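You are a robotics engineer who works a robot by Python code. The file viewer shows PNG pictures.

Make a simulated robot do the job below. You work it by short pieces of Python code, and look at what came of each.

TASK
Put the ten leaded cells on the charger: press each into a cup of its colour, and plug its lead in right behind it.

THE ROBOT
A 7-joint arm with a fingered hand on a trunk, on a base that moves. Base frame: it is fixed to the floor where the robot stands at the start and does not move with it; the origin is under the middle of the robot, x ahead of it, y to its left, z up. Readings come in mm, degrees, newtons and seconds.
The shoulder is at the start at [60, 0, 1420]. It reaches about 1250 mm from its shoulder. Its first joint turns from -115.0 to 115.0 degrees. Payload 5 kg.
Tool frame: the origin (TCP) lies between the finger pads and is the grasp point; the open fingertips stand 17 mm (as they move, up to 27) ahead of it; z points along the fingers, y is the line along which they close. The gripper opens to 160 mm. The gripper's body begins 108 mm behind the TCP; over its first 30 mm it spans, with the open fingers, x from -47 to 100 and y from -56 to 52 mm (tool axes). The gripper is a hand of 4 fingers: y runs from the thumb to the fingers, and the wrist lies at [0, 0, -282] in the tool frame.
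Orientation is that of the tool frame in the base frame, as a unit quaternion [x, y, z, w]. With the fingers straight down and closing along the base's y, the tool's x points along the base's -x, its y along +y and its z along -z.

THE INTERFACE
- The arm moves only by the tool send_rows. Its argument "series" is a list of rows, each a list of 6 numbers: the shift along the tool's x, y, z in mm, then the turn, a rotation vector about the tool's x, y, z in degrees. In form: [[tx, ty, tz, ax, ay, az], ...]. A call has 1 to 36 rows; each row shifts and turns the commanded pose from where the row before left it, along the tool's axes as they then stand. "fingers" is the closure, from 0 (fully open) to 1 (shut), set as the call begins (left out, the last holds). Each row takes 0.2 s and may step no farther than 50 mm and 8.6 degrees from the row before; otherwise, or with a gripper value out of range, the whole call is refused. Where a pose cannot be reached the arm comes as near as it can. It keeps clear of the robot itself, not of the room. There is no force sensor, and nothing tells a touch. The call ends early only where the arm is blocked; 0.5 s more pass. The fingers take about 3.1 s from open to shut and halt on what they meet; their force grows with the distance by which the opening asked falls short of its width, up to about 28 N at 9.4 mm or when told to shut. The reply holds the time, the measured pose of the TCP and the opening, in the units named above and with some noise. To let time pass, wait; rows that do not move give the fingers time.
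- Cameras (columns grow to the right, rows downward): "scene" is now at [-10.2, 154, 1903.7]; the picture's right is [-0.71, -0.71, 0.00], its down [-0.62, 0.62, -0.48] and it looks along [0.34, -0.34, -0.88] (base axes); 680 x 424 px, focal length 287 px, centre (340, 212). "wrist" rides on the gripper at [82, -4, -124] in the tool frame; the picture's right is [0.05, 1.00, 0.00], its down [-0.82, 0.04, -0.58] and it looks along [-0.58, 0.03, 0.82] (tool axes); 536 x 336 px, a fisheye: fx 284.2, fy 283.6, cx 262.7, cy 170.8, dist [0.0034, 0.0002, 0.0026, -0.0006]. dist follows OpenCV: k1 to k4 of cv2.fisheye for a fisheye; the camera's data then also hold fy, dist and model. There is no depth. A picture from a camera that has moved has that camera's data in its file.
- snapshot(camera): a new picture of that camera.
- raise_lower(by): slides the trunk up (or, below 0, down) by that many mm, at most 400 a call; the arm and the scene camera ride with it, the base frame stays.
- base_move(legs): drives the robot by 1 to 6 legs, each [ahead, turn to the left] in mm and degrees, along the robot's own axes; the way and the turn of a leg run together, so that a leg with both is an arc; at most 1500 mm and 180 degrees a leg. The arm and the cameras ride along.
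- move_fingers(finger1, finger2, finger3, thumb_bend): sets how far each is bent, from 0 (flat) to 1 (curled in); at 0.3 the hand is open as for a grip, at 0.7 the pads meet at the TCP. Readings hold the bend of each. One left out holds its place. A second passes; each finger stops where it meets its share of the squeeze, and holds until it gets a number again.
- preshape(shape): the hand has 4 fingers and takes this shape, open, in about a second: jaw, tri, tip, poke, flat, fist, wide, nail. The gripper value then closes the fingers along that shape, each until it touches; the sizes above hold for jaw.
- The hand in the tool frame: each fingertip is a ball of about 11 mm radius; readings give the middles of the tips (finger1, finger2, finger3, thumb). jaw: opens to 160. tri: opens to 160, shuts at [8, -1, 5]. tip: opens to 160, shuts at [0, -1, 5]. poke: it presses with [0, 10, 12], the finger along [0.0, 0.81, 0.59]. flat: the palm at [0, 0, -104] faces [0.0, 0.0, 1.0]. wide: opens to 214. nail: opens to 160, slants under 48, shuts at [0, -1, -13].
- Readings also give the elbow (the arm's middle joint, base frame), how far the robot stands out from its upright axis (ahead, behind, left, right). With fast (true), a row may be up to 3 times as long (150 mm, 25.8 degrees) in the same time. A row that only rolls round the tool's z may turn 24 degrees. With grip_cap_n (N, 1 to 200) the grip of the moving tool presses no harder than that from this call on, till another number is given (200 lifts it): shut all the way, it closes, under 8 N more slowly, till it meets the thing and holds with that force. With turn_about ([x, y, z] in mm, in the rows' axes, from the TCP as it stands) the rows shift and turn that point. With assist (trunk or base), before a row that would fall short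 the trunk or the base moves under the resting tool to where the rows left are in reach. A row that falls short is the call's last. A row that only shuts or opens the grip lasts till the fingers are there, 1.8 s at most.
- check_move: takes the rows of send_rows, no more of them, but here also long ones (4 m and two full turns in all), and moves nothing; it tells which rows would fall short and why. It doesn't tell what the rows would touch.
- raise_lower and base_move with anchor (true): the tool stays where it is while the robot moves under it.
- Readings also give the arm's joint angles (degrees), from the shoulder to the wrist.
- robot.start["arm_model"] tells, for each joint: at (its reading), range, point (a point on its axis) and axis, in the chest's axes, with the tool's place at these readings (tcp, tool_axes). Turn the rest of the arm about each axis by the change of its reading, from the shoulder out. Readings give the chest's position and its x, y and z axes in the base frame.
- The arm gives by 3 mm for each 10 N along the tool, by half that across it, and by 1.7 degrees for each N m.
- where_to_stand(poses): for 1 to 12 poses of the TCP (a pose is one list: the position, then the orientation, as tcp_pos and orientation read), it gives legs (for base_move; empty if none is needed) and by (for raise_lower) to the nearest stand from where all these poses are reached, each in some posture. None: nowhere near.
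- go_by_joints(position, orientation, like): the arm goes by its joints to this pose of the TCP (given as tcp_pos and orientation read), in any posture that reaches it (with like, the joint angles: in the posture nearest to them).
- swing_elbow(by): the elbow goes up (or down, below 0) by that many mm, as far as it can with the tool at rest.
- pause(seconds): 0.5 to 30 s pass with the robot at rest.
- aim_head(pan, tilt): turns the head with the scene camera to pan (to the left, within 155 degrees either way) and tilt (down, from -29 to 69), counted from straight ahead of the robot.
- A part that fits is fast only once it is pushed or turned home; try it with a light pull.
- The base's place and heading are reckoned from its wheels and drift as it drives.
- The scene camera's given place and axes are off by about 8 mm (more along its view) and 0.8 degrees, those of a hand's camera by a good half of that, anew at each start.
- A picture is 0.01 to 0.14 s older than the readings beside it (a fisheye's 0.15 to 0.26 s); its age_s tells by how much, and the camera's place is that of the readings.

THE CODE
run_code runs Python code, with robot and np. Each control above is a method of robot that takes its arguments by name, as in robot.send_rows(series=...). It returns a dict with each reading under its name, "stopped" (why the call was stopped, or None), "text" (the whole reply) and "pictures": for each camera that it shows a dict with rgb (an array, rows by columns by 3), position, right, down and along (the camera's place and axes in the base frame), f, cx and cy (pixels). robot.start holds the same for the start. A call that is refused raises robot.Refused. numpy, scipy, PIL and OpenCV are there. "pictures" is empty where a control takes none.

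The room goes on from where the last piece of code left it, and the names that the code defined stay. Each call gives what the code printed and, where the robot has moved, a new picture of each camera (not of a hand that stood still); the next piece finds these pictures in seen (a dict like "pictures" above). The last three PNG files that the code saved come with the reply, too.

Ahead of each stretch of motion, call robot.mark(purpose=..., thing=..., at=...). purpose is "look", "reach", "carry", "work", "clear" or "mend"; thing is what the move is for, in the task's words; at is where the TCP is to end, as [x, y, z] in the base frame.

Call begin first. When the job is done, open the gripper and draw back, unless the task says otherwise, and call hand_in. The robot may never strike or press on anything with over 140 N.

Request:
begin()

```text
The code runs in /workdir/runs/start0.
clock: 0.0
tcp_pos: [618.6, 395.9, 1141.5]
orientation: [0.001, 1.0, 0.0, 0.0]
width: 160.2
shape: jaw
bend: [0.3, 0.3, 0.3, 0.3]
fingertips: [[29.6, 89.9, 7.3], [0.8, 89.6, 7.8], [-30.4, 89.7, 6.8], [-0.2, -92.3, 2.9]]
joint angles: [-15.7, 45.6, 27.1, 99.9, -29.4, 41.7, -31.8]
elbow: [425.1, 122.3, 1742.9]
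trunk travel left (down, up): [-775.0, 215.0]
robot x, y, heading: [-1.3, -0.1, 0.1]
stands out: [684.0, 310.0, 498.0, 350.0]
chest position: [0.5, 0.4, 1420.3]
chest axes: [[1.0, 0.0, -0.0001], [0.0, 1.0, -0.0002], [0.0001, 0.0002, 1.0]]
head pan, tilt: [-45.1, 61.3]
at 0 s; pictures: scene, wrist
```

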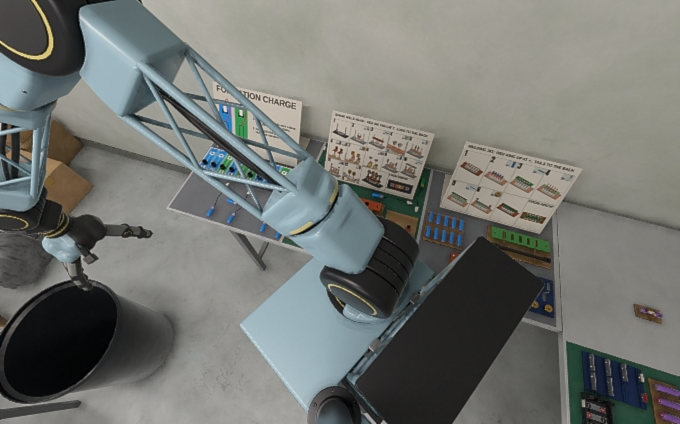

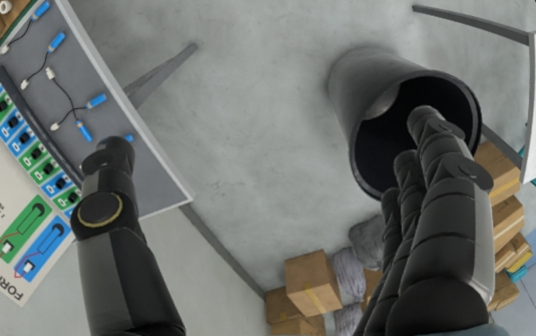

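```python
import numpy as np, cv2
from PIL import Image
s=robot.start
print({k:v for k,v in s.items() if k not in('pictures','text')})
for c,p in s['pictures'].items():
    print(c,{k:v for k,v in p.items() if k!='rgb'})
im=s['pictures']['scene']['rgb']
Image.fromarray(im[60:280,140:400]).resize((1300,1100),Image.LANCZOS).save('a.png')
im=s['pictures']['wrist']['rgb']
Image.fromarray(im[0:336,0:220]).resize((880,1344),Image.LANCZOS).save('b.png')
```

```text
{'stopped': None, 'clock': 0.0, 'tcp_pos': [618.6, 395.9, 1141.5], 'orientation': [0.001, 1.0, 0.0, 0.0], 'width': 160.2, 'shape': 'jaw', 'bend': [0.3, 0.3, 0.3, 0.3], 'fingertips': [[29.6, 89.9, 7.3], [0.8, 89.6, 7.8], [-30.4, 89.7, 6.8], [-0.2, -92.3, 2.9]], 'joint angles': [-15.7, 45.6, 27.1, 99.9, -29.4, 41.7, -31.8], 'elbow': [425.1, 122.3, 1742.9], 'trunk travel left (down, up)': [-775.0, 215.0], 'robot x, y, heading': [-1.3, -0.1, 0.1], 'stands out': [684.0, 310.0, 498.0, 350.0], 'chest position': [0.5, 0.4, 1420.3], 'chest axes': [[1.0, 0.0, -0.0001], [0.0, 1.0, -0.0002], [0.0001, 0.0002, 1.0]], 'head pan, tilt': [-45.1, 61.3], 'arm_model': {'at': [-15.66, 45.62, 27.15, 99.92, -29.4, 41.67, -31.78], 'range': [[-112.0, 112.0], [-18.0, 155.0], [-147.0, 147.0], [2.0, 147.0], [-164.0, 164.0], [-115.0, 115.0], [-172.0, 172.0]], 'point': [[59.9, -0.3, -99.9], [59.9, -0.3, 0.1], [162.9, 28.6, 104.8], [424.0, 122.2, 321.8], [508.5, 218.3, 236.7], [618.2, 395.3, 2.6], [618.3, 395.4, -67.4]], 'axis': [[0.0001, 0.0002, -1.0], [-0.27, 0.9629, 0.0002], [0.6882, 0.1928, 0.6995], [-0.5475, 0.7706, 0.3263], [0.3503, 0.5652, -0.7469], [-0.85, 0.5267, -0.0002], [0.0002, 0.0001, -1.0]], 'slides': [False, False, False, False, False, False, False], 'tcp': [618.3, 395.4, -279.1], 'tool_axes': [[-1.0, 0.0, -0.0002], [0.0, 1.0, 0.0001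], [0.0002, 0.0001, -1.0]]}}
scene {'position': array([ -10.2,  154. , 1903.7]), 'right': array([-7.078e-01, -7.065e-01,  2.000e-04]), 'down': array([-0.6198,  0.6208, -0.4801]), 'along': array([ 0.3391, -0.3399, -0.8772]), 'f': 286.9, 'cx': 340.0, 'cy': 212.0, 'age_s': 0.047}
wrist {'position': array([ 536.1,  391.6, 1264.2]), 'right': array([-5.170e-02,  9.987e-01, -3.000e-04]), 'down': array([0.8155, 0.0424, 0.5773]), 'along': array([ 0.5766,  0.0296, -0.8166]), 'f': 284.2, 'cx': 262.7, 'cy': 170.8, 'fy': 283.6, 'dist': array([ 0.0034,  0.0002,  0.0026, -0.0006]), 'model': 'fisheye', 'age_s': 0.211}
at 0 s; pictures: a.png, b.png
```

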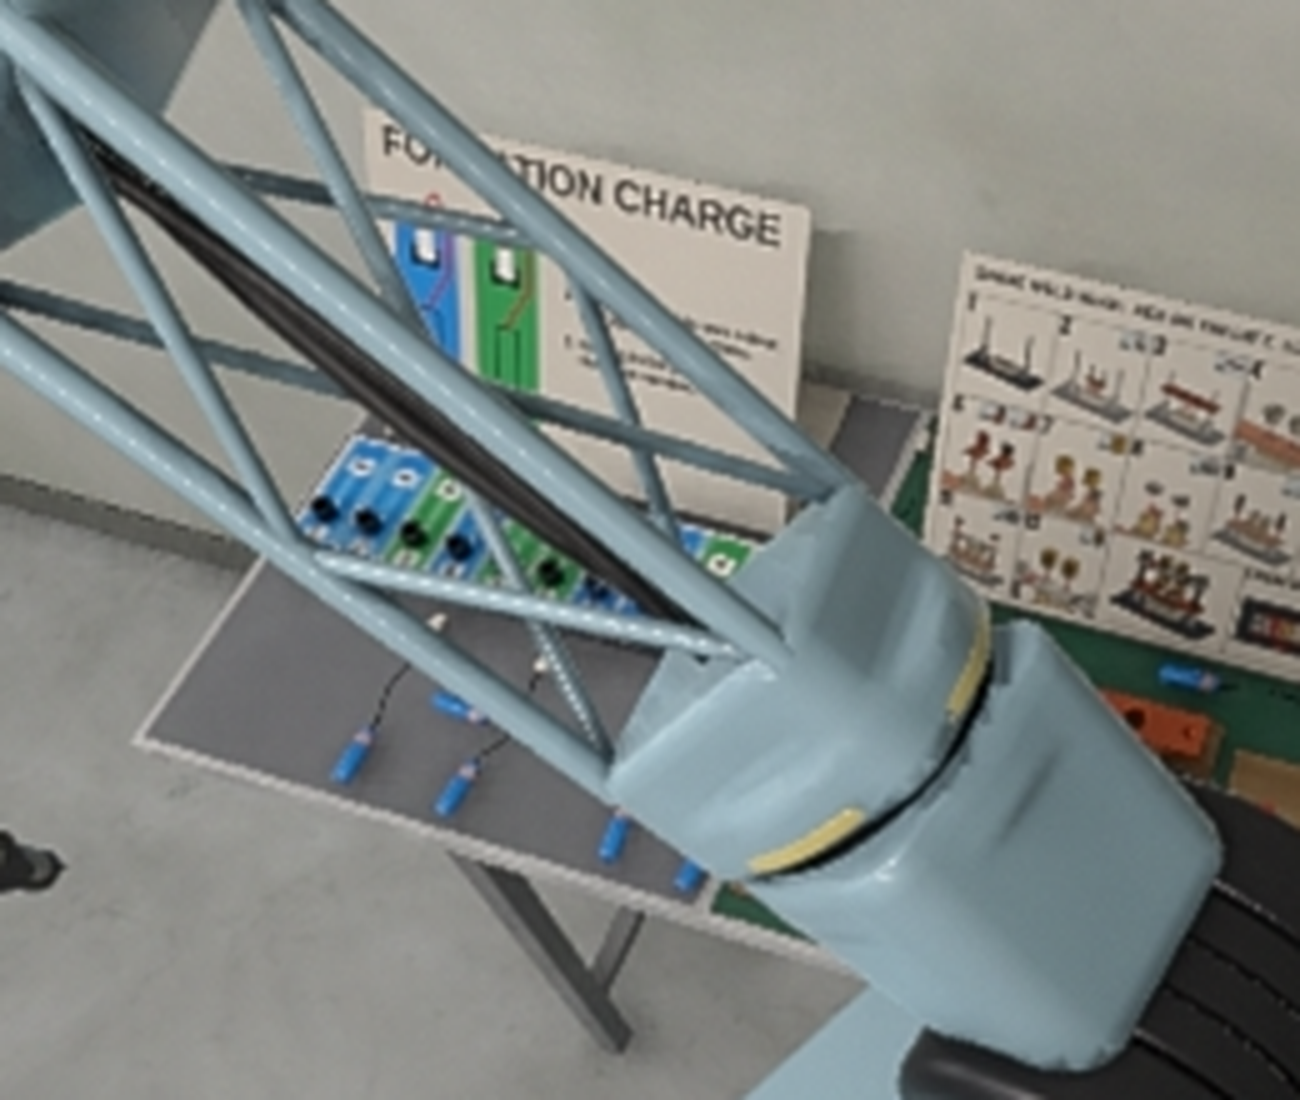

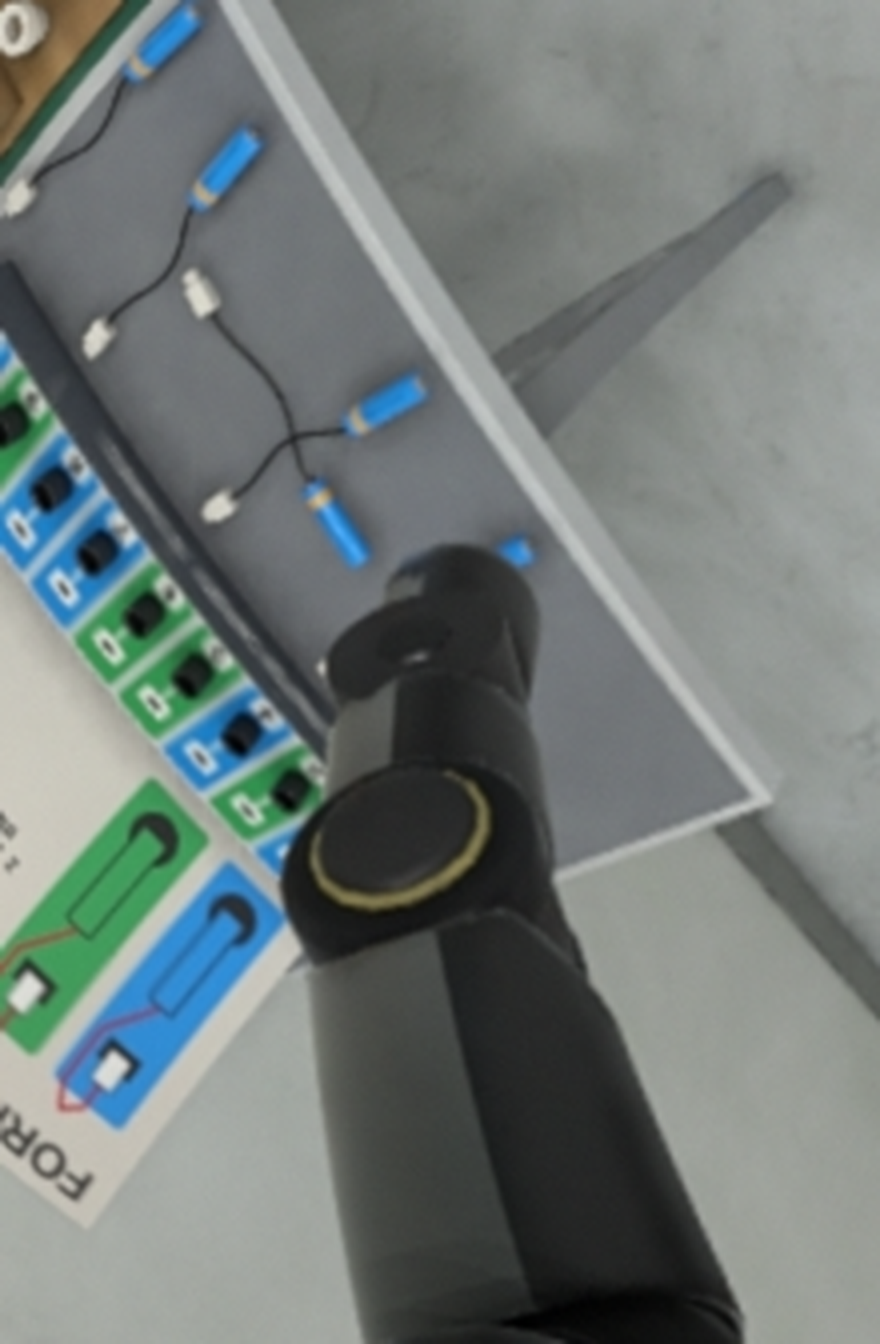

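```python
from scipy.spatial.transform import Rotation as Rot
def ray(p,u,v):
    if p.get('model')=='fisheye':
        K=np.array([[p['f'],0,p['cx']],[0,p['fy'],p['cy']],[0,0,1.]])
        x=(u-p['cx'])/p['f']; y=(v-p['cy'])/p['fy']
        td=np.hypot(x,y); k=p['dist']; t=td
        for i in range(10):
            t=td/(1+k[0]*t**2+k[1]*t**4+k[2]*t**6+k[3]*t**8)
        d=np.array([x/max(td,1e-9)*np.sin(t),y/max(td,1e-9)*np.sin(t),np.cos(t)])
    else:
        d=np.array([(u-p['cx'])/p['f'],(v-p['cy'])/p['f'],1.])
    w=d[0]*np.array(p['right'])+d[1]*np.array(p['down'])+d[2]*np.array(p['along'])
    return np.array(p['position'],float),w/np.linalg.norm(w)
def proj(p,P):
    P=np.asarray(P,float); d=P-np.array(p['position'])
    x=d@np.array(p['right']);y=d@np.array(p['down']);z=d@np.array(p['along'])
    if p.get('model')=='fisheye':
        r=np.hypot(x,y); t=np.arctan2(r,z); k=p['dist']
        td=t*(1+k[0]*t**2+k[1]*t**4+k[2]*t**6+k[3]*t**8)
        r=np.maximum(r,1e-9)
        return np.stack([p['cx']+p['f']*td*x/r,p['cy']+p['fy']*td*y/r],-1)
    return np.stack([p['cx']+p['f']*x/z,p['cy']+p['f']*y/z],-1)
def onz(p,u,v,z):
    o,d=ray(p,u,v); return o+d*(z-o[2])/d[2]
def tri(obs):
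    A=np.zeros((3,3));b=np.zeros(3)
    R=[ray(*o) for o in obs]
    for o,d in R:
        M=np.eye(3)-np.outer(d,d);A+=M;b+=M@o
    X=np.linalg.solve(A,b)
    return X,[round(float(np.linalg.norm(np.cross(X-o,d))),1) for o,d in R]
def crop(p,x0,y0,x1,y1,k,name,interp=Image.BICUBIC):
    im=p['rgb'] if isinstance(p,dict) else p
    Image.fromarray(im[y0:y1,x0:x1]).resize(((x1-x0)*k,(y1-y0)*k),interp).save(name)
np.set_printoptions(precision=1,suppress=True,linewidth=160)
S=s['pictures']['scene'];W=s['pictures']['wrist']
def sa(u,v): return (S,140+u/5-.5,60+v/5-.5)
def wb(u,v): return (W,u/4-.5,v/4-.5)
print(tri([sa(138,740),wb(770,800)]))
print(tri([sa(455,790),wb(390,403)]))
print(tri([sa(615,840),wb(228,165)]))
print(tri([sa(412,535),wb(292,790)]))
print(tri([sa(458,547),wb(243,735)]))
print(tri([sa(620,1045),wb(780,185)]))
crop(S,300,90,560,340,5,'a.png')
crop(S,540,280,680,424,6,'b.png')
```

```text
(array([972.3, 251.1, 788.2]), [8.9, 8.9])
(array([716. ,  85.2, 813.7]), [7.4, 7.4])
(array([586.8,  16.1, 812.9]), [3.0, 3.0])
(array([947. , -41.3, 838.8]), [8.6, 8.6])
(array([906.4, -63. , 838.6]), [7.9, 7.9])
(array([761.6, 103.5,  42. ]), [7.5, 7.5])
at 0 s; pictures: a.png, b.png
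```

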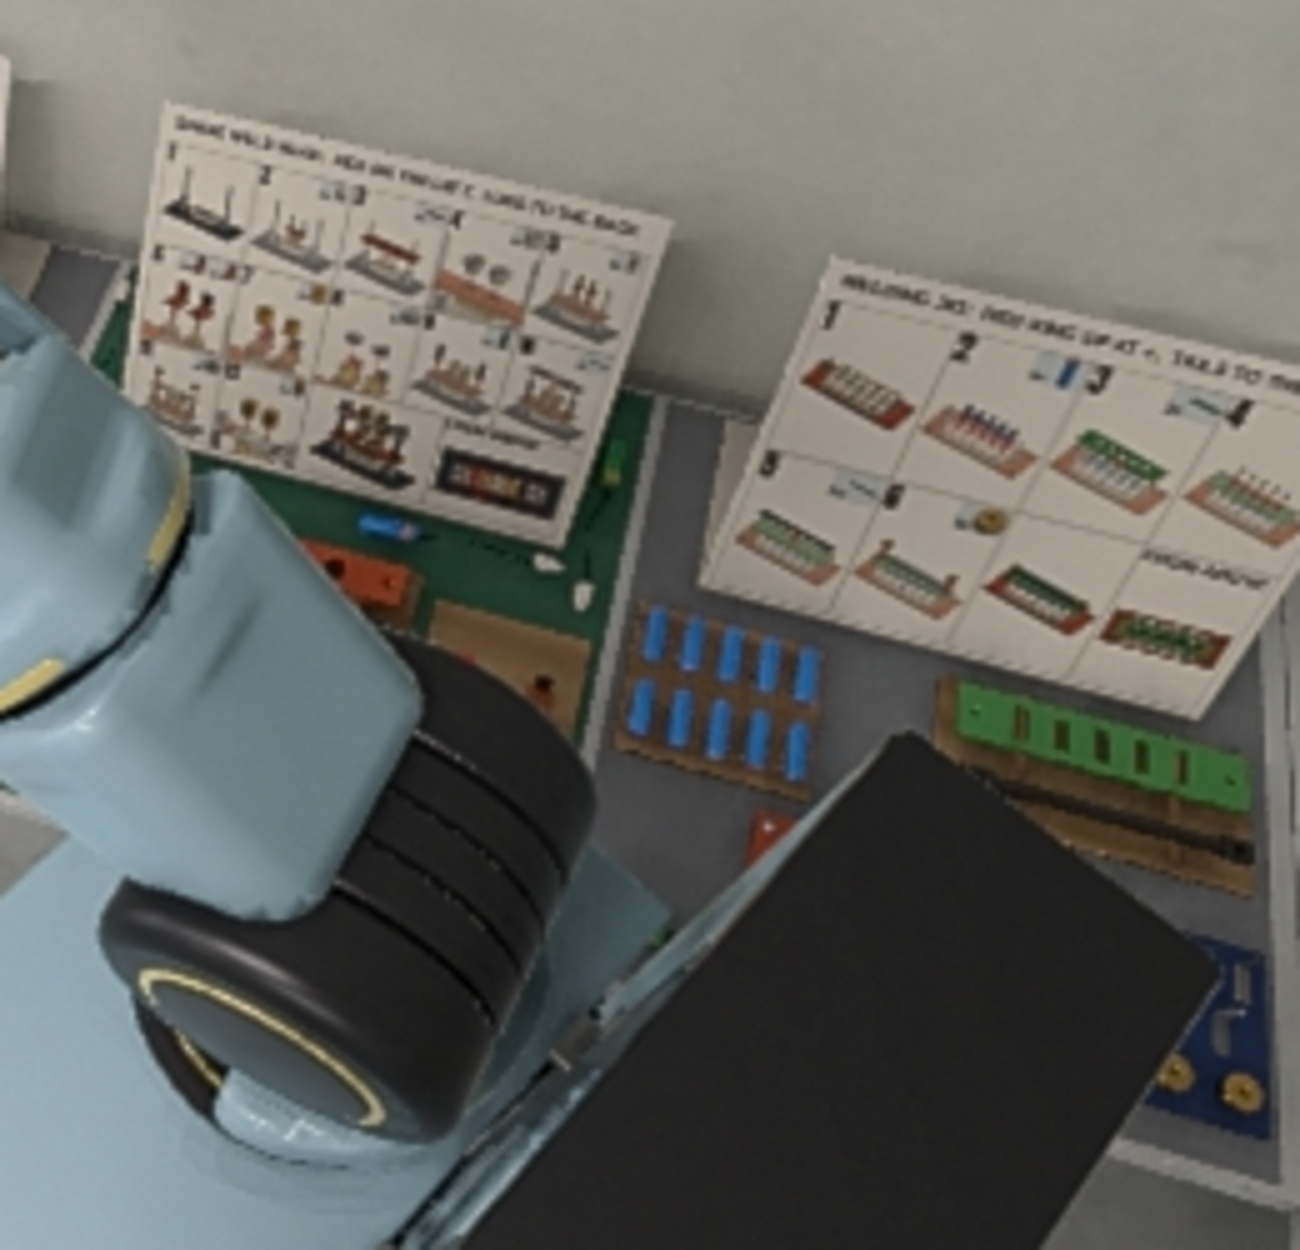

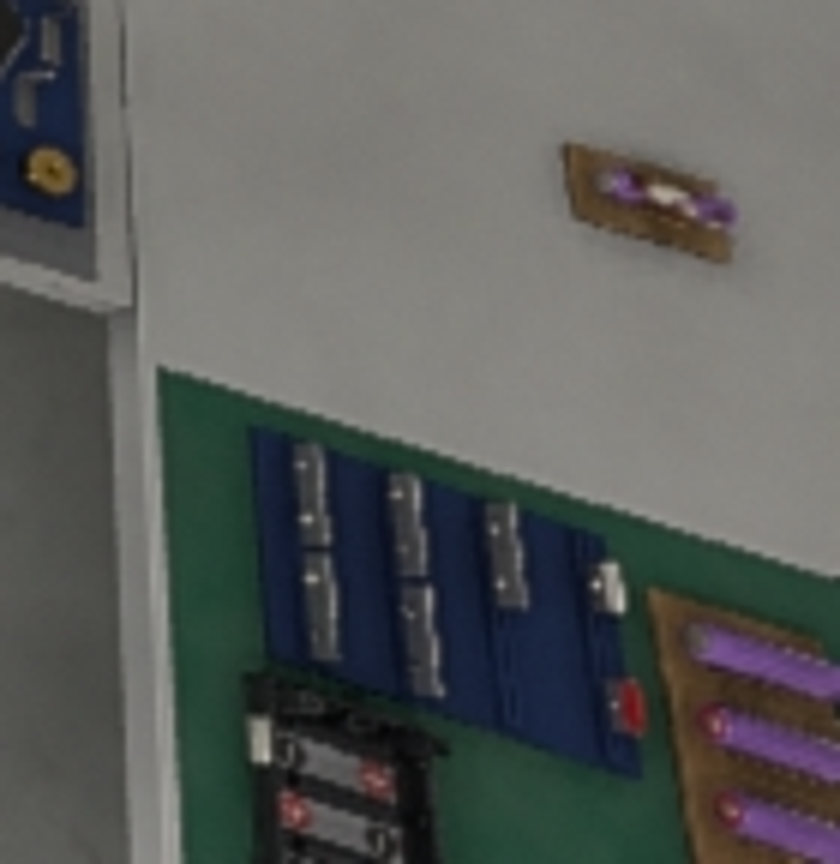

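```python
for uv in [(167.5,208),(557,331),(312,255),(560,205),(432,170),(212,143),(567,343),(570,424)]:
    print(uv,onz(S,*uv,800))
def rect(p,x0,x1,y0,y1,z,res=1.0,ex=None,ey=None,o=None):
    # top view: picture right = ex, picture up = ey
    ex=np.array([1,0,0.]) if ex is None else ex; ey=np.array([0,1,0.]) if ey is None else ey
    o=np.zeros(3) if o is None else o
    xs=np.arange(x0,x1,res);ys=np.arange(y1,y0,-res)
    X,Y=np.meshgrid(xs,ys)
    P=o+X[...,None]*ex+Y[...,None]*ey+np.array([0,0,z])
    uv=proj(p,P).astype(np.float32)
    return cv2.remap(p['rgb'],uv[...,0],uv[...,1],cv2.INTER_CUBIC)
Image.fromarray(rect(S,-1200,1400,-1600,900,800,2.0)).save('a.png')
```

```text
(167.5, 208) [970.1 250.6 800. ]
(557, 331) [-475.1 -478.5  800. ]
(312, 255) [356.4 -52.9 800. ]
(560, 205) [-250.7 -989.8  800. ]
(432, 170) [ 267.3 -745.2  800. ]
(212, 143) [1154.5  -98.1  800. ]
(567, 343) [-517.5 -465.6  800. ]
(570, 424) [-625.1 -247.   800. ]
at 0 s; pictures: a.png
```

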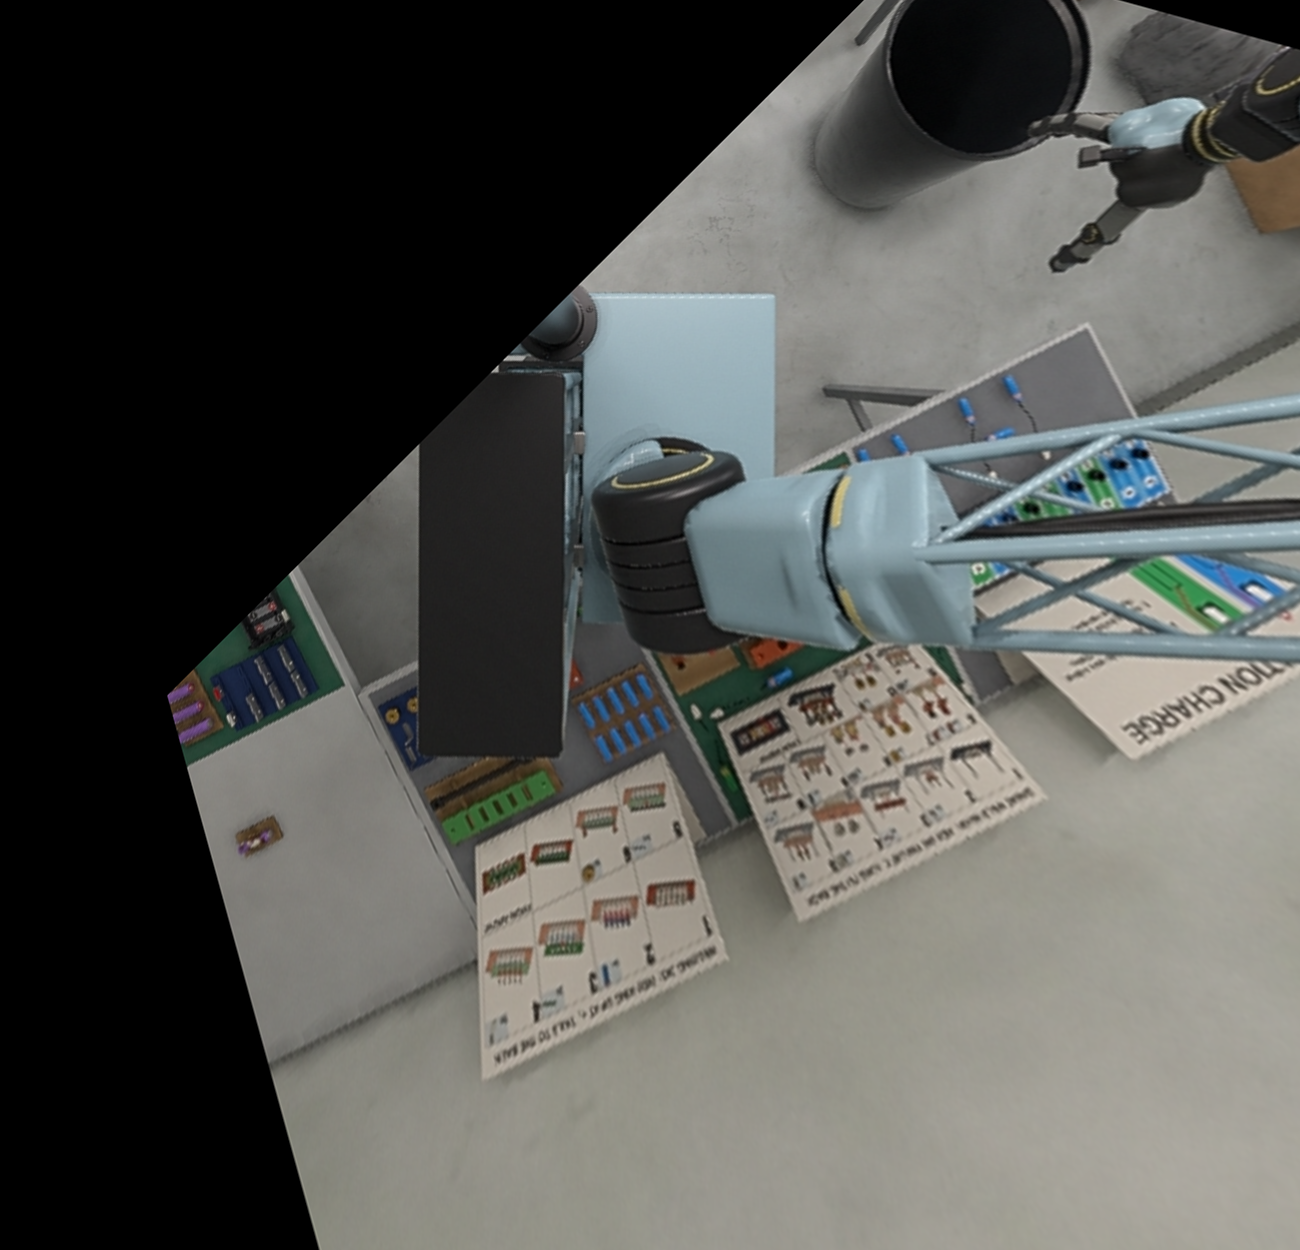

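```python
print('sign top',tri([sa(365,110),wb(90,1228)]))
robot.mark(purpose='look',thing='floor round the base',at=[618.6,395.9,1141.5])
r=robot.aim_head(pan=100,tilt=69)
print(r['text'])
S2=r['pictures']['scene'] if r['pictures'] else robot.snapshot(camera='scene')['pictures']['scene']
print({k:v for k,v in S2.items() if k!='rgb'})
```

```text
sign top (array([1188.4, -244.1, 1053.8]), [5.2, 5.2])
clock: 2.7
tcp_pos: [618.6, 395.9, 1141.5]
orientation: [0.001, 1.0, 0.0, 0.0]
width: 160.2
shape: jaw
bend: [0.3, 0.3, 0.3, 0.3]
fingertips: [[29.6, 89.9, 7.3], [0.8, 89.6, 7.8], [-30.4, 89.7, 6.8], [-0.2, -92.3, 2.9]]
joint angles: [-15.7, 45.6, 27.1, 99.9, -29.4, 41.7, -31.8]
elbow: [425.1, 122.3, 1742.9]
trunk travel left (down, up): [-775.0, 215.0]
robot x, y, heading: [-1.3, -0.1, 0.1]
stands out: [684.0, 310.0, 506.0, 350.0]
chest position: [0.5, 0.4, 1420.3]
chest axes: [[1.0, 0.0, -0.0001], [0.0, 1.0, -0.0002], [0.0001, 0.0002, 1.0]]
head pan, tilt: [99.9, 68.8]
{'position': array([ -70.1,  262.4, 1895.2]), 'right': array([ 1. ,  0.2, -0. ]), 'down': array([ 0.2, -0.9, -0.4]), 'along': array([-0.1,  0.4, -0.9]), 'f': 286.9, 'cx': 340.0, 'cy': 212.0, 'age_s': 0.029}
at 3 s; pictures: scene, wrist
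```

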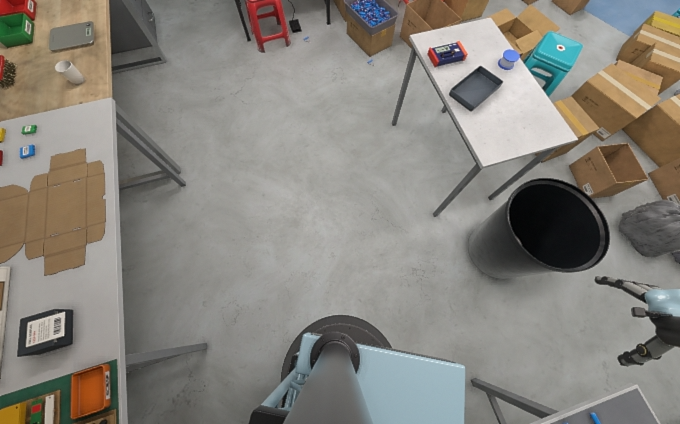

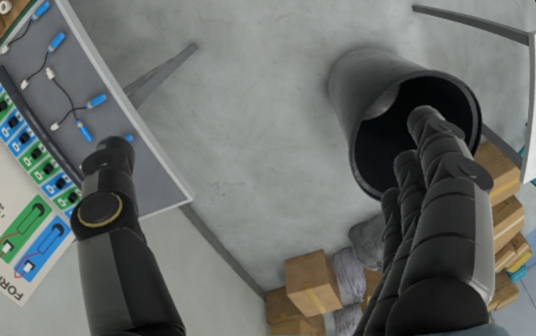

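```python
crop(S2,230,280,680,424,3,'a.png')
print('leg foot',tri([sa(620,1045),(S2,473,381)]))
print('table corner',tri([sa(138,740),(S2,637,385)]))
for uv in [(337,316),(282,365),(390,345)]:
    print([onz(S2,*uv,z) for z in (100,250,400)])
print('barrel',[onz(S2,*uv,0) for uv in [(470,250),(490,275),(520,280)]])
print('barrel rim', tri([(S2,558,225),(S,57,345)]))
print('plate',tri([(S2,465,365),(S,240,324)]))
```

```text
leg foot (array([728.4,  96.3,  79.4]), [21.5, 21.5])
table corner (array([937.4, 245.5, 818.2]), [15.2, 15.2])
[array([-94.2, 297.1, 100. ]), array([-92.2, 294.2, 250. ]), array([-90.2, 291.3, 400. ])]
[array([-350.6,   -7.8,  100. ]), array([-327.1,   14.8,  250. ]), array([-303.7,   37.3,  400. ])]
[array([230. , 196.2, 100. ]), array([205. , 201.7, 250. ]), array([179.9, 207.2, 400. ])]
barrel [array([713.7, 864.7,   0. ]), array([844.2, 718.5,   0. ]), array([1035.4,  719.3,   -0. ])]
barrel rim (array([642.6, 717.7, 932.9]), [7.9, 7.9])
plate (array([ 174.4,  234. , 1307.6]), [8.1, 8.1])
at 3 s; pictures: a.png
```

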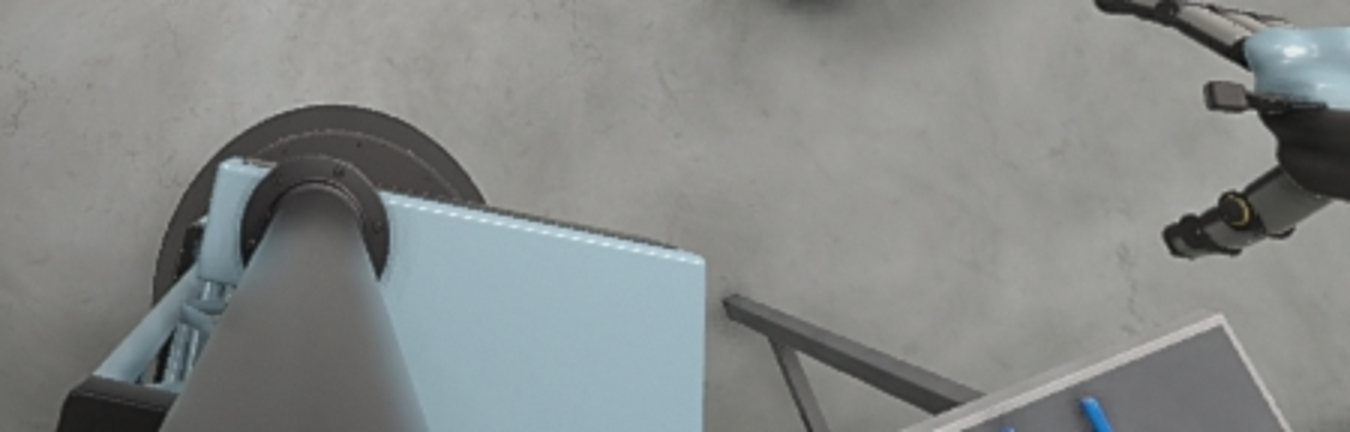

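```python
robot.mark(purpose='reach',thing='stand before the charger',at=[900,-113,1141])
r=robot.base_move(legs=[[0,35],[380,20],[0,-118.3]])
print(r['text'])
r=robot.aim_head(pan=0,tilt=62)
print(r['text'])
```

```text
clock: 12.2
tcp_pos: [891.7, -113.3, 1140.4]
orientation: [0.529, 0.849, 0.0, 0.0]
width: 160.2
shape: jaw
bend: [0.3, 0.3, 0.3, 0.3]
fingertips: [[30.0, 90.3, 5.7], [-0.2, 89.9, 6.3], [-31.0, 91.1, 6.1], [-0.2, -92.3, 2.9]]
joint angles: [-15.7, 45.6, 27.1, 99.9, -29.3, 41.7, -31.8]
elbow: [561.3, -55.8, 1744.0]
trunk travel left (down, up): [-775.0, 215.0]
robot x, y, heading: [265.3, 267.4, -63.8]
stands out: [684.0, 310.0, 506.0, 350.0]
chest position: [263.5, 268.2, 1420.2]
chest axes: [[0.4397, -0.8981, -0.0002], [0.8981, 0.4397, -0.0002], [0.0003, -0.0001, 1.0]]
head pan, tilt: [99.9, 68.8]
clock: 14.4
tcp_pos: [891.9, -112.8, 1140.5]
orientation: [0.529, 0.849, 0.0, 0.0]
width: 160.2
shape: jaw
bend: [0.3, 0.3, 0.3, 0.3]
fingertips: [[30.0, 90.3, 5.7], [-0.2, 89.9, 6.3], [-31.0, 91.1, 6.1], [-0.2, -92.3, 2.9]]
joint angles: [-15.7, 45.6, 27.1, 99.9, -29.3, 41.7, -31.8]
elbow: [561.3, -55.8, 1744.0]
trunk travel left (down, up): [-775.0, 215.0]
robot x, y, heading: [265.3, 267.4, -63.8]
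stands out: [684.0, 310.0, 498.0, 350.0]
chest position: [263.4, 268.3, 1420.2]
chest axes: [[0.4404, -0.8978, -0.0001], [0.8978, 0.4404, -0.0002], [0.0002, 0.0, 1.0]]
head pan, tilt: [0.0, 62.0]
at 14 s; pictures: scene, wrist
```

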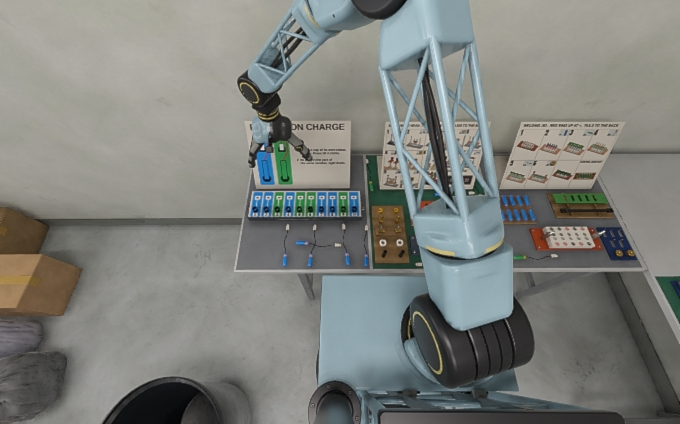

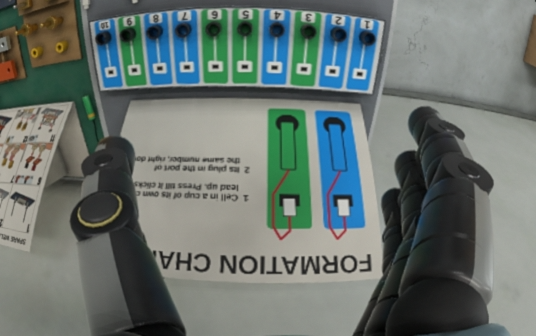

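```python
def snap(cam,n=1):
    ps=[robot.snapshot(camera=cam)['pictures'][cam] for i in range(n)]
    p=dict(ps[-1]); p['rgb']=np.clip(np.mean([q['rgb'].astype(float) for q in ps],0)+.5,0,255).astype(np.uint8)
    for k in('position','right','down','along'): p[k]=np.mean([q[k] for q in ps],0)
    return p
S3=snap('scene',4);W3=snap('wrist',4)
crop(S3,230,110,440,280,6,'a.png',Image.LANCZOS)
crop(S3,430,110,660,280,6,'b.png',Image.LANCZOS)
Image.fromarray(W3['rgb'][0:300,0:420]).rotate(180).resize((1680,1200),Image.LANCZOS).save('c.png')
print({k:v for k,v in W3.items() if k!='rgb'})
```

```text
{'position': array([ 851.4,  -40.9, 1264.4]), 'right': array([ 0.9,  0.5, -0. ]), 'down': array([ 0.4, -0.7,  0.6]), 'along': array([ 0.3, -0.5, -0.8]), 'f': 284.2, 'cx': 262.7, 'cy': 170.8, 'fy': 283.6, 'dist': array([ 0.,  0.,  0., -0.]), 'model': 'fisheye', 'age_s': 0.223}
at 14 s; pictures: a.png, b.png, c.png
```

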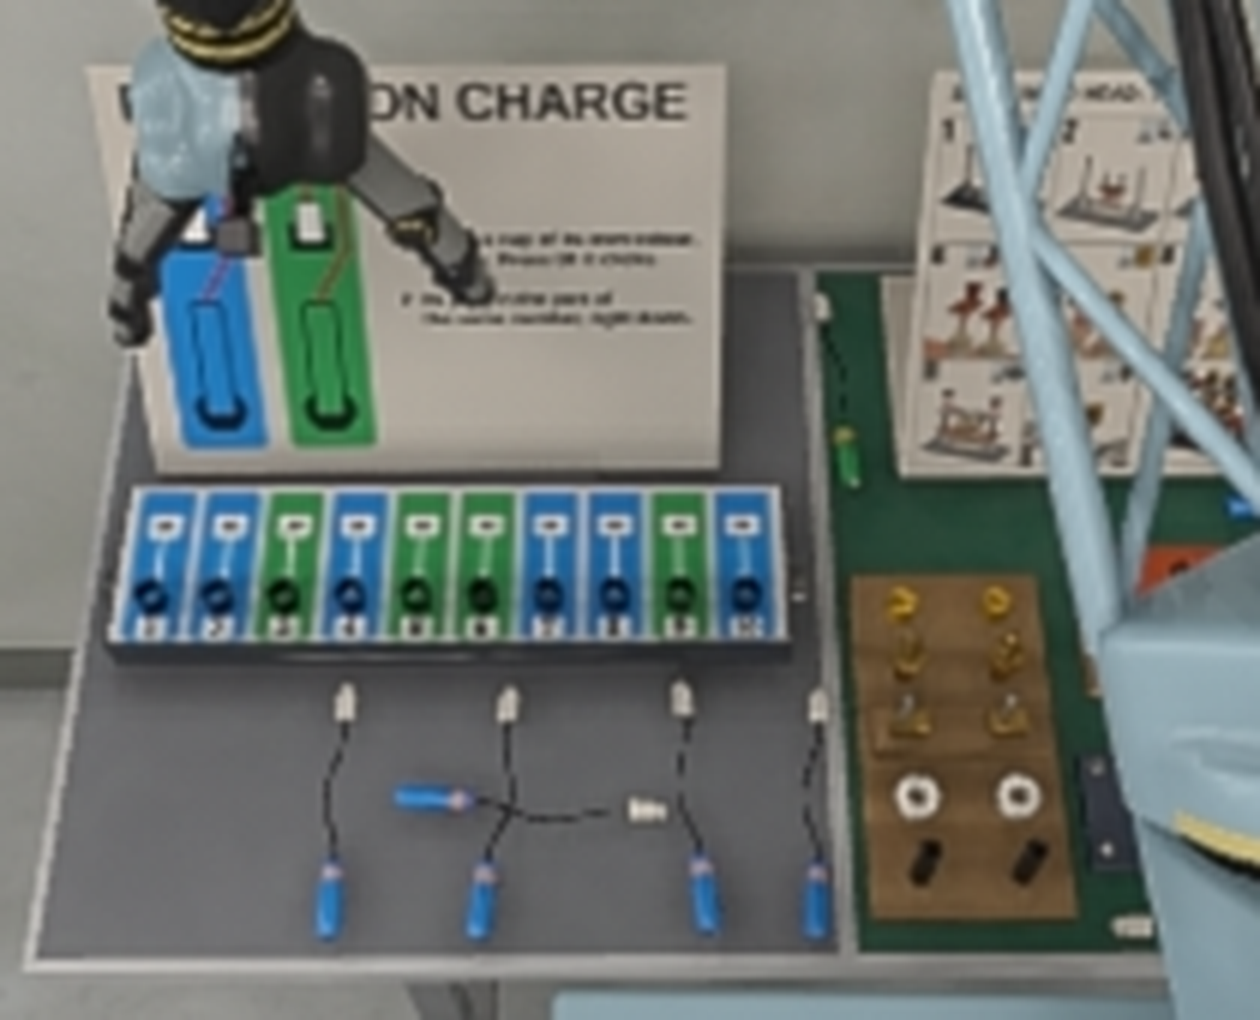

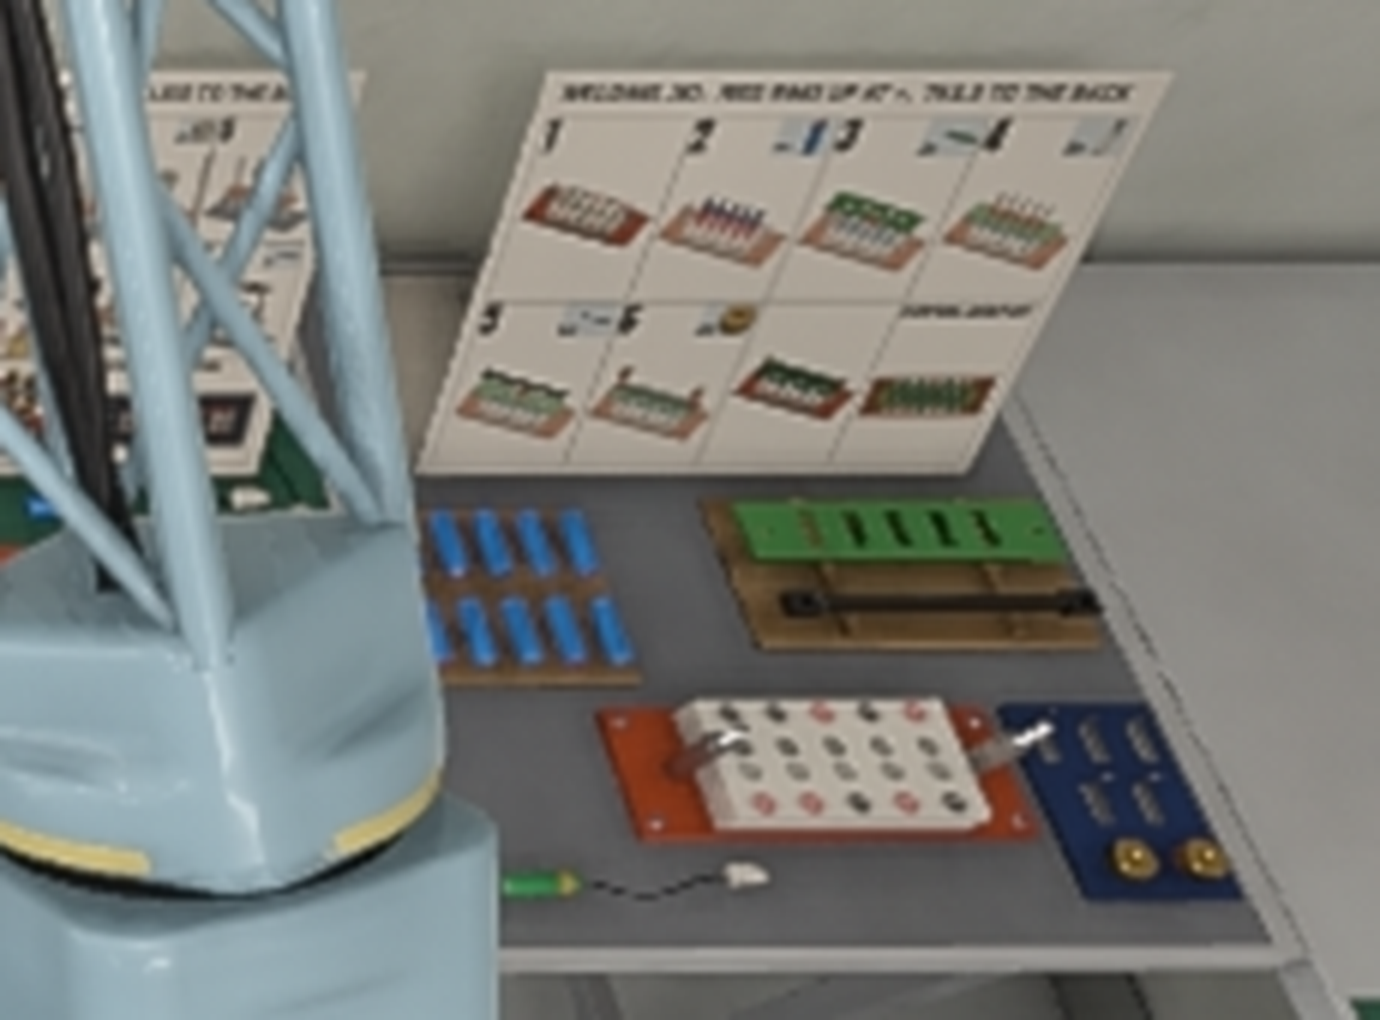

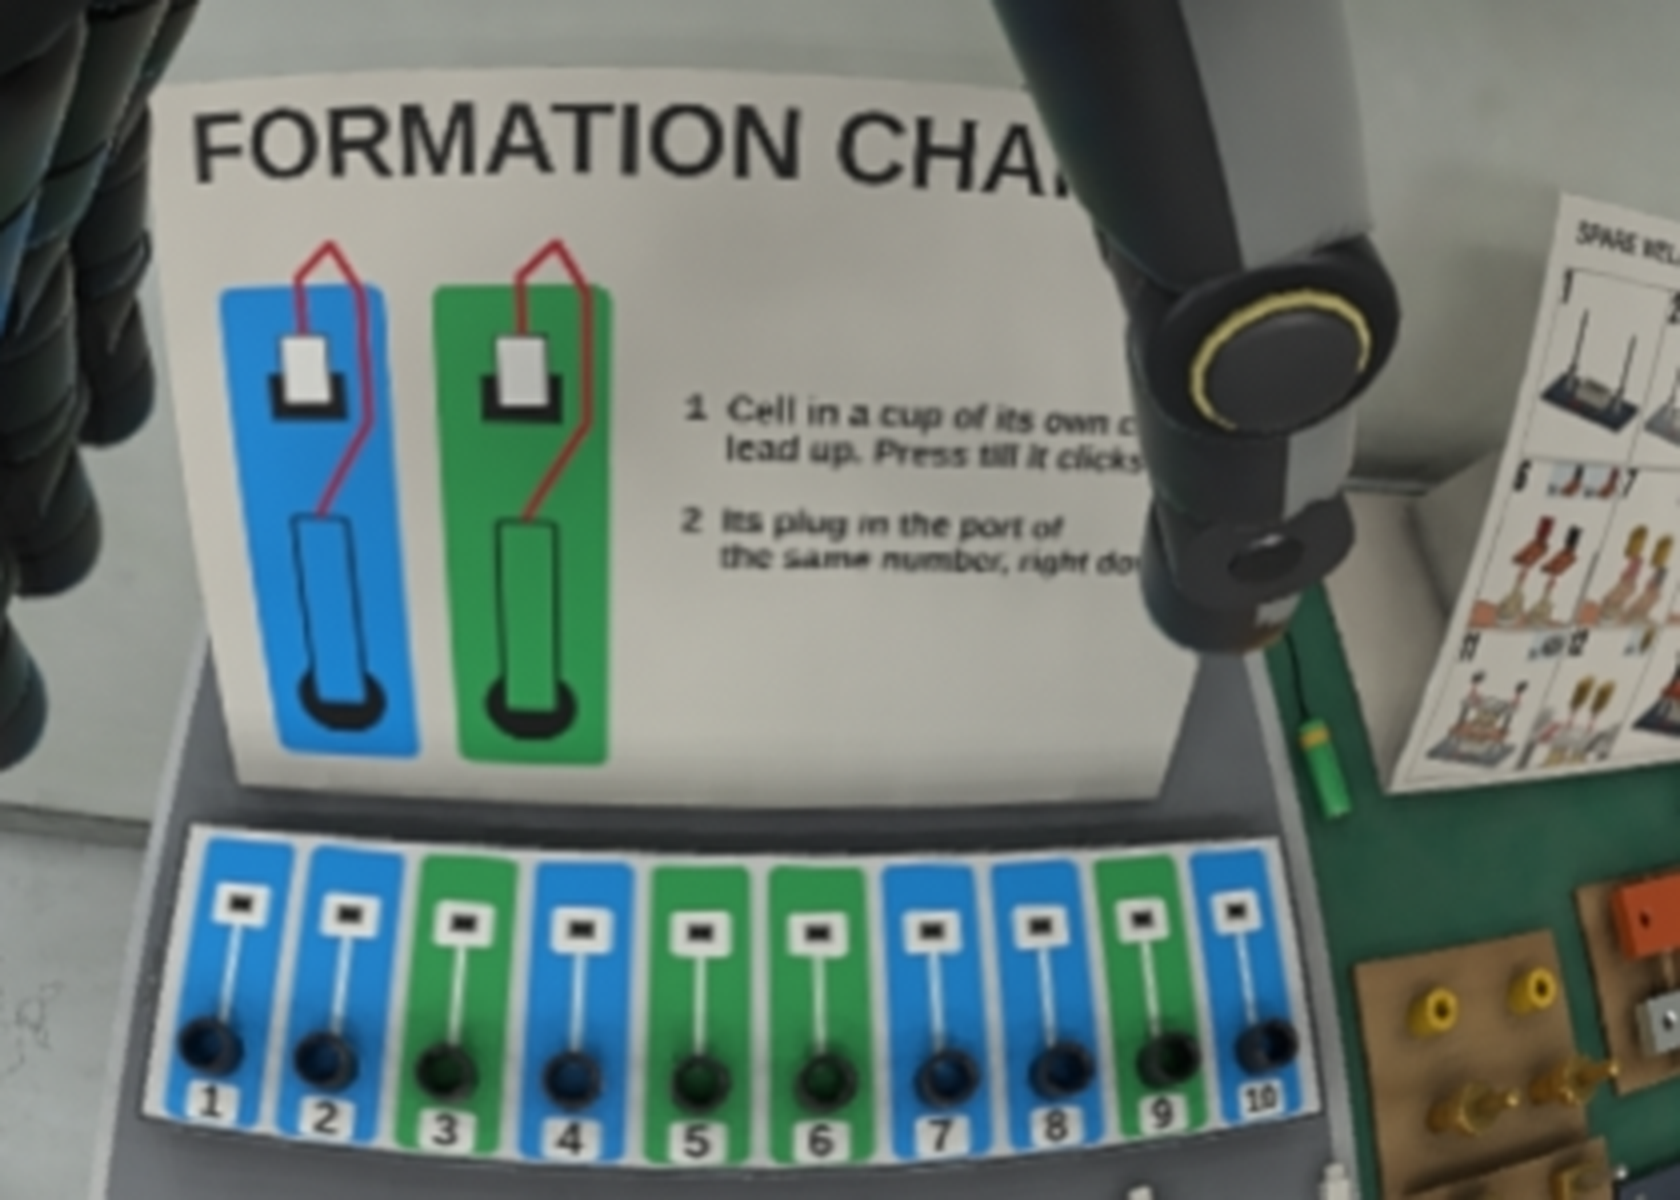

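```python
def s3(u,v): return (S3,230+(u+.5)/6-.5,110+(v+.5)/6-.5)
def w3(u,v): return (W3,419-((u+.5)/4-.5),299-((v+.5)/4-.5))
ports_s=[(166,526),(229,526),(293,526),(357,526),(422,526),(486,526),(550,525),(614,525),(678,524),(742,524)]
ports_w=[(240,903),(349,914),(463,923),(581,929),(700,933),(818,933),(932,931),(1041,926),(1142,919),(1236,911)]
PP=[]
for a,b in zip(ports_s,ports_w):
    X,e=tri([s3(*a),w3(*b)]);PP.append(X);print(X,e)
PP=np.array(PP);print(np.linalg.norm(np.diff(PP,axis=0),axis=1))
d=PP[-1]-PP[0];print(np.degrees(np.arctan2(d[1],d[0])))
for n,a,b in [('chg BL',(133,487),(190,826)),('chg BR',(779,487),(1278,838)),('chg FL',(108,640),(143,1112)),('chg FR',(790,640),(1320,1110)),('sign BL',(157,470),(240,783)),('sign BR',(720,468),(1160,796)),('sign TL',(87,66),(148,95)),('sign2 BL',(903,476),(1392,792)),('sign2 TL',(935,72),(1562,193)),('green',(848,460),(1325,770)),('cup5',(417,596),(700,1082)),('yel',(902,602),(1437,1010)),('board',(853,576),(1356,963))]:
    print(n,tri([s3(*a),w3(*b)]))
```

```text
[1043.2  -63.9  844.7] [6.0, 6.0]
[1000.7  -82.7  850.3] [5.8, 5.8]
[ 959.1 -101.4  855.1] [4.9, 4.9]
[ 919.1 -120.9  856.7] [4.1, 4.1]
[ 879.6 -141.3  855.2] [2.9, 2.9]
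[ 840.5 -162.4  852.4] [2.4, 2.4]
[ 801.2 -183.5  850.5] [1.6, 1.6]
[ 761.3 -205.   847.4] [1.4, 1.4]
[ 721.5 -226.8  844.7] [0.8, 0.8]
[ 681.  -248.4  842. ] [0.6, 0.6]
[46.8 45.9 44.5 44.5 44.5 44.7 45.4 45.5 46. ]
-153.0062759230097
chg BL (array([1080.3,  -78.6,  847.9]), [6.5, 6.5])
chg BR (array([ 670.1, -288.7,  841.7]), [0.5, 0.5])
chg FL (array([1030.3,   28.5,  837.7]), [7.0, 7.0])
chg FR (array([ 612.5, -183.1,  834.6]), [1.9, 1.9])
sign BL (array([1085.5, -108.2,  826. ]), [7.1, 7.1])
sign BR (array([ 722. , -299.3,  815.9]), [0.1, 0.1])
sign TL (array([1206.8, -279.3, 1024.7]), [1.0, 1.0])
sign2 BL (array([ 597.3, -358.9,  808.2]), [0.6, 0.6])
sign2 TL (array([ 665.1, -497.9, 1060. ]), [1.5, 1.5])
green (array([ 639.7, -352.2,  810.8]), [0.6, 0.6])
cup5 (array([854.4, -91.9, 853.5]), [3.8, 3.8])
yel (array([ 555.4, -252.1,  821.2]), [1.1, 1.1])
board (array([ 597.4, -265.4,  805.5]), [1.4, 1.4])
at 14 s; pictures: none, as the robot has not moved
```

```python
def darkc(p,u,v,r=3,it=3):
    g=cv2.cvtColor(p['rgb'],cv2.COLOR_RGB2GRAY).astype(np.float32)
    for i in range(it):
        P=cv2.getRectSubPix(g,(2*r+1,2*r+1),(float(u),float(v)))
        w=np.clip(np.percentile(P,60)-P,0,None)
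        yy,xx=np.mgrid[-r:r+1,-r:r+1]
        u+=(w*xx).sum()/w.sum();v+=(w*yy).sum()/w.sum()
    return u,v
np.set_printoptions(precision=2)
pw=np.array([darkc(W3,*w3(*b)[1:],r=3) for b in ports_w])
print(pw-np.array([w3(*b)[1:] for b in ports_w]))
Q=np.array([onz(W3,*q,845) for q in pw]);print(Q);print(np.linalg.norm(np.diff(Q,axis=0),axis=1))
Qs=np.array([onz(*s3(*a),845) for a in ports_s]);print(Qs);print(np.linalg.norm(np.diff(Qs,axis=0),axis=1))
print(W3['right'],W3['down'],W3['along'],[np.linalg.norm(W3[k]) for k in('right','down','along')],W3['dist'].tolist())
```

```text
[[-0.13 -0.05]
 [-0.06 -0.02]
 [-0.14  0.03]
 [-0.07  0.03]
 [-0.03  0.19]
 [ 0.12  0.08]
 [ 0.12  0.13]
 [ 0.23  0.08]
 [ 0.02  0.03]
 [ 0.03  0.07]]
[[1036.56  -65.73  845.  ]
 [ 997.14  -86.    845.  ]
 [ 957.66 -106.26  845.  ]
 [ 918.27 -126.58  845.  ]
 [ 878.88 -146.8   845.  ]
 [ 839.56 -166.97  845.  ]
 [ 800.17 -187.14  845.  ]
 [ 760.8  -207.35  845.  ]
 [ 721.39 -227.57  845.  ]
 [ 682.09 -247.68  845.  ]]
[44.33 44.37 44.31 44.28 44.19 44.26 44.26 44.29 44.15]
[[1049.5   -62.65  845.  ]
 [1009.05  -82.53  845.  ]
 [ 967.95 -102.72  845.  ]
 [ 926.85 -122.91  845.  ]
 [ 885.11 -143.42  845.  ]
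 [ 844.01 -163.62  845.  ]
 [ 803.3  -184.55  845.  ]
 [ 762.18 -204.75  845.  ]
 [ 721.43 -225.7   845.  ]
 [ 680.3  -245.91  845.  ]]
[45.08 45.79 45.79 46.51 45.79 45.78 45.81 45.82 45.83]
[ 0.87  0.49 -0.  ] [ 0.4  -0.71  0.58] [ 0.28 -0.51 -0.82] [np.float64(1.0000165198635471), np.float64(1.0000204647905961), np.float64(0.9999632493246939)] [0.0034, 0.0002, 0.0026, -0.0006]
at 14 s; pictures: none, as the robot has not moved
```

```python
ang=np.radians(-152.8)
RB=np.array([[np.cos(ang),-np.sin(ang),0],[np.sin(ang),np.cos(ang),0],[0,0,1]])
OB=np.array([970,250,0.])
def toB(P): return (np.asarray(P,float)-OB)@RB
def frB(p): return np.asarray(p,float)@RB.T+OB
np.set_printoptions(precision=1)
print('ports',toB(np.array([onz(W3,*q,838.4) for q in pw]))[[0,4,9]])
for n,b,z in [('chgBL',(190,826),835),('chgFL',(143,1112),835),('chgFR',(1320,1110),835),('cup1',(209,1045),850),('cup5',(700,1082),850),('cup10',(1268,1045),850),('signBL',(240,783),800),('signBR',(1160,796),800),('sign2BL',(1392,792),800),('green bot',(1338,815),807),('green top',(1312,722),807),('plug',(1335,1168),805),('plug3',(1140,1192),805)]:
    print(n,toB(onz(*w3(*b),z)))
for n,a in [('A',(328,898)),('Atop',(333,858)),('Aplug',(345,703)),('B',(481,900)),('X',(435,799)),('Xplug',(646,809)),('C',(704,893)),('D',(817,898)),('Dplug',(818,705)),('green',(848,460)),('gplug',(822,305)),('frontplug',(1132,925)),('blue2',(1240,507)),('corner',(26,968))]:
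    print(n,toB(onz(*s3(*a),807)))
print('robot',toB([265.3,267.4,0]),'tcp',toB(r['tcp_pos']))
for n,P in [('signTL',[1188,-244,1054]),('signTL',[1206.8,-279.3,1024.7]),('sign2TL',[665,-498,1060])]: print(n,toB(P))
AM=s['arm_model']
Q0=np.array(AM['at']);PT=np.array(AM['point']);AX=np.array(AM['axis']);AX/=np.linalg.norm(AX,axis=1)[:,None];RNG=np.array(AM['range'])
def fk(q,full=False):
    R=np.eye(3);t=np.zeros(3);pts=[];axs=[]
    for i in range(7):
        pts.append(R@PT[i]+t);axs.append(R@AX[i])
        Ri=Rot.from_rotvec(AX[i]*np.radians(q[i]-Q0[i])).as_matrix()
        t=t+R@(PT[i]-Ri@PT[i]);R=R@Ri
    p=R@np.array(AM['tcp'])+t;Rt=R@np.array(AM['tool_axes']).T
    return (p,Rt,np.array(pts),np.array(axs)) if full else (p,Rt)
print(fk(r['joint angles']))
crop(S3,395,245,435,275,20,'a.png')
```

```text
ports [[ 82.7 312.9 838.4]
 [262.8 312.9 838.4]
 [487.4 312.7 838.4]]
chgBL [ 53.4 344.5 835. ]
chgFL [ 53.9 223.6 835. ]
chgFR [517.2 223.1 835. ]
cup1 [ 82.9 252.8 850. ]
cup5 [262.8 253.4 850. ]
cup10 [486.6 252.5 850. ]
signBL [ 58.5 378.9 800. ]
signBR [479.9 381.1 800. ]
sign2BL [616.9 374.8 800. ]
green bot [573.8 362.8 807. ]
green top [571.4 413.  807. ]
plug [541.4 196.9 805. ]
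plug3 [445.1 201.9 805. ]
A [200.9  47.7 807. ]
Atop [202.2  75.6 807. ]
Aplug [202.4 190.2 807. ]
B [302.3  44.5 807. ]
X [268.7 116.8 807. ]
Xplug [412.5 106.9 807. ]
C [450.2  46.7 807. ]
D [525.   41.9 807. ]
Dplug [534.2 182.7 807. ]
green [569.3 386.4 807. ]
gplug [558.7 533.6 807. ]
frontplug [731.1  19.6 807. ]
blue2 [858.8 339.5 807. ]
corner [  8.1   3.8 807. ]
robot [ 618.8 -337.6    0. ] tcp [ 235.3  287.  1140.5]
signTL [  31.9  539.  1054. ]
signTL [  31.3  579.  1024.7]
sign2TL [ 613.2  525.9 1060. ]
(array([ 618.2,  395.4, -278.9]), array([[-1.,  0., -0.],
       [ 0.,  1., -0.],
       [ 0., -0., -1.]]))
at 14 s; pictures: a.png
```

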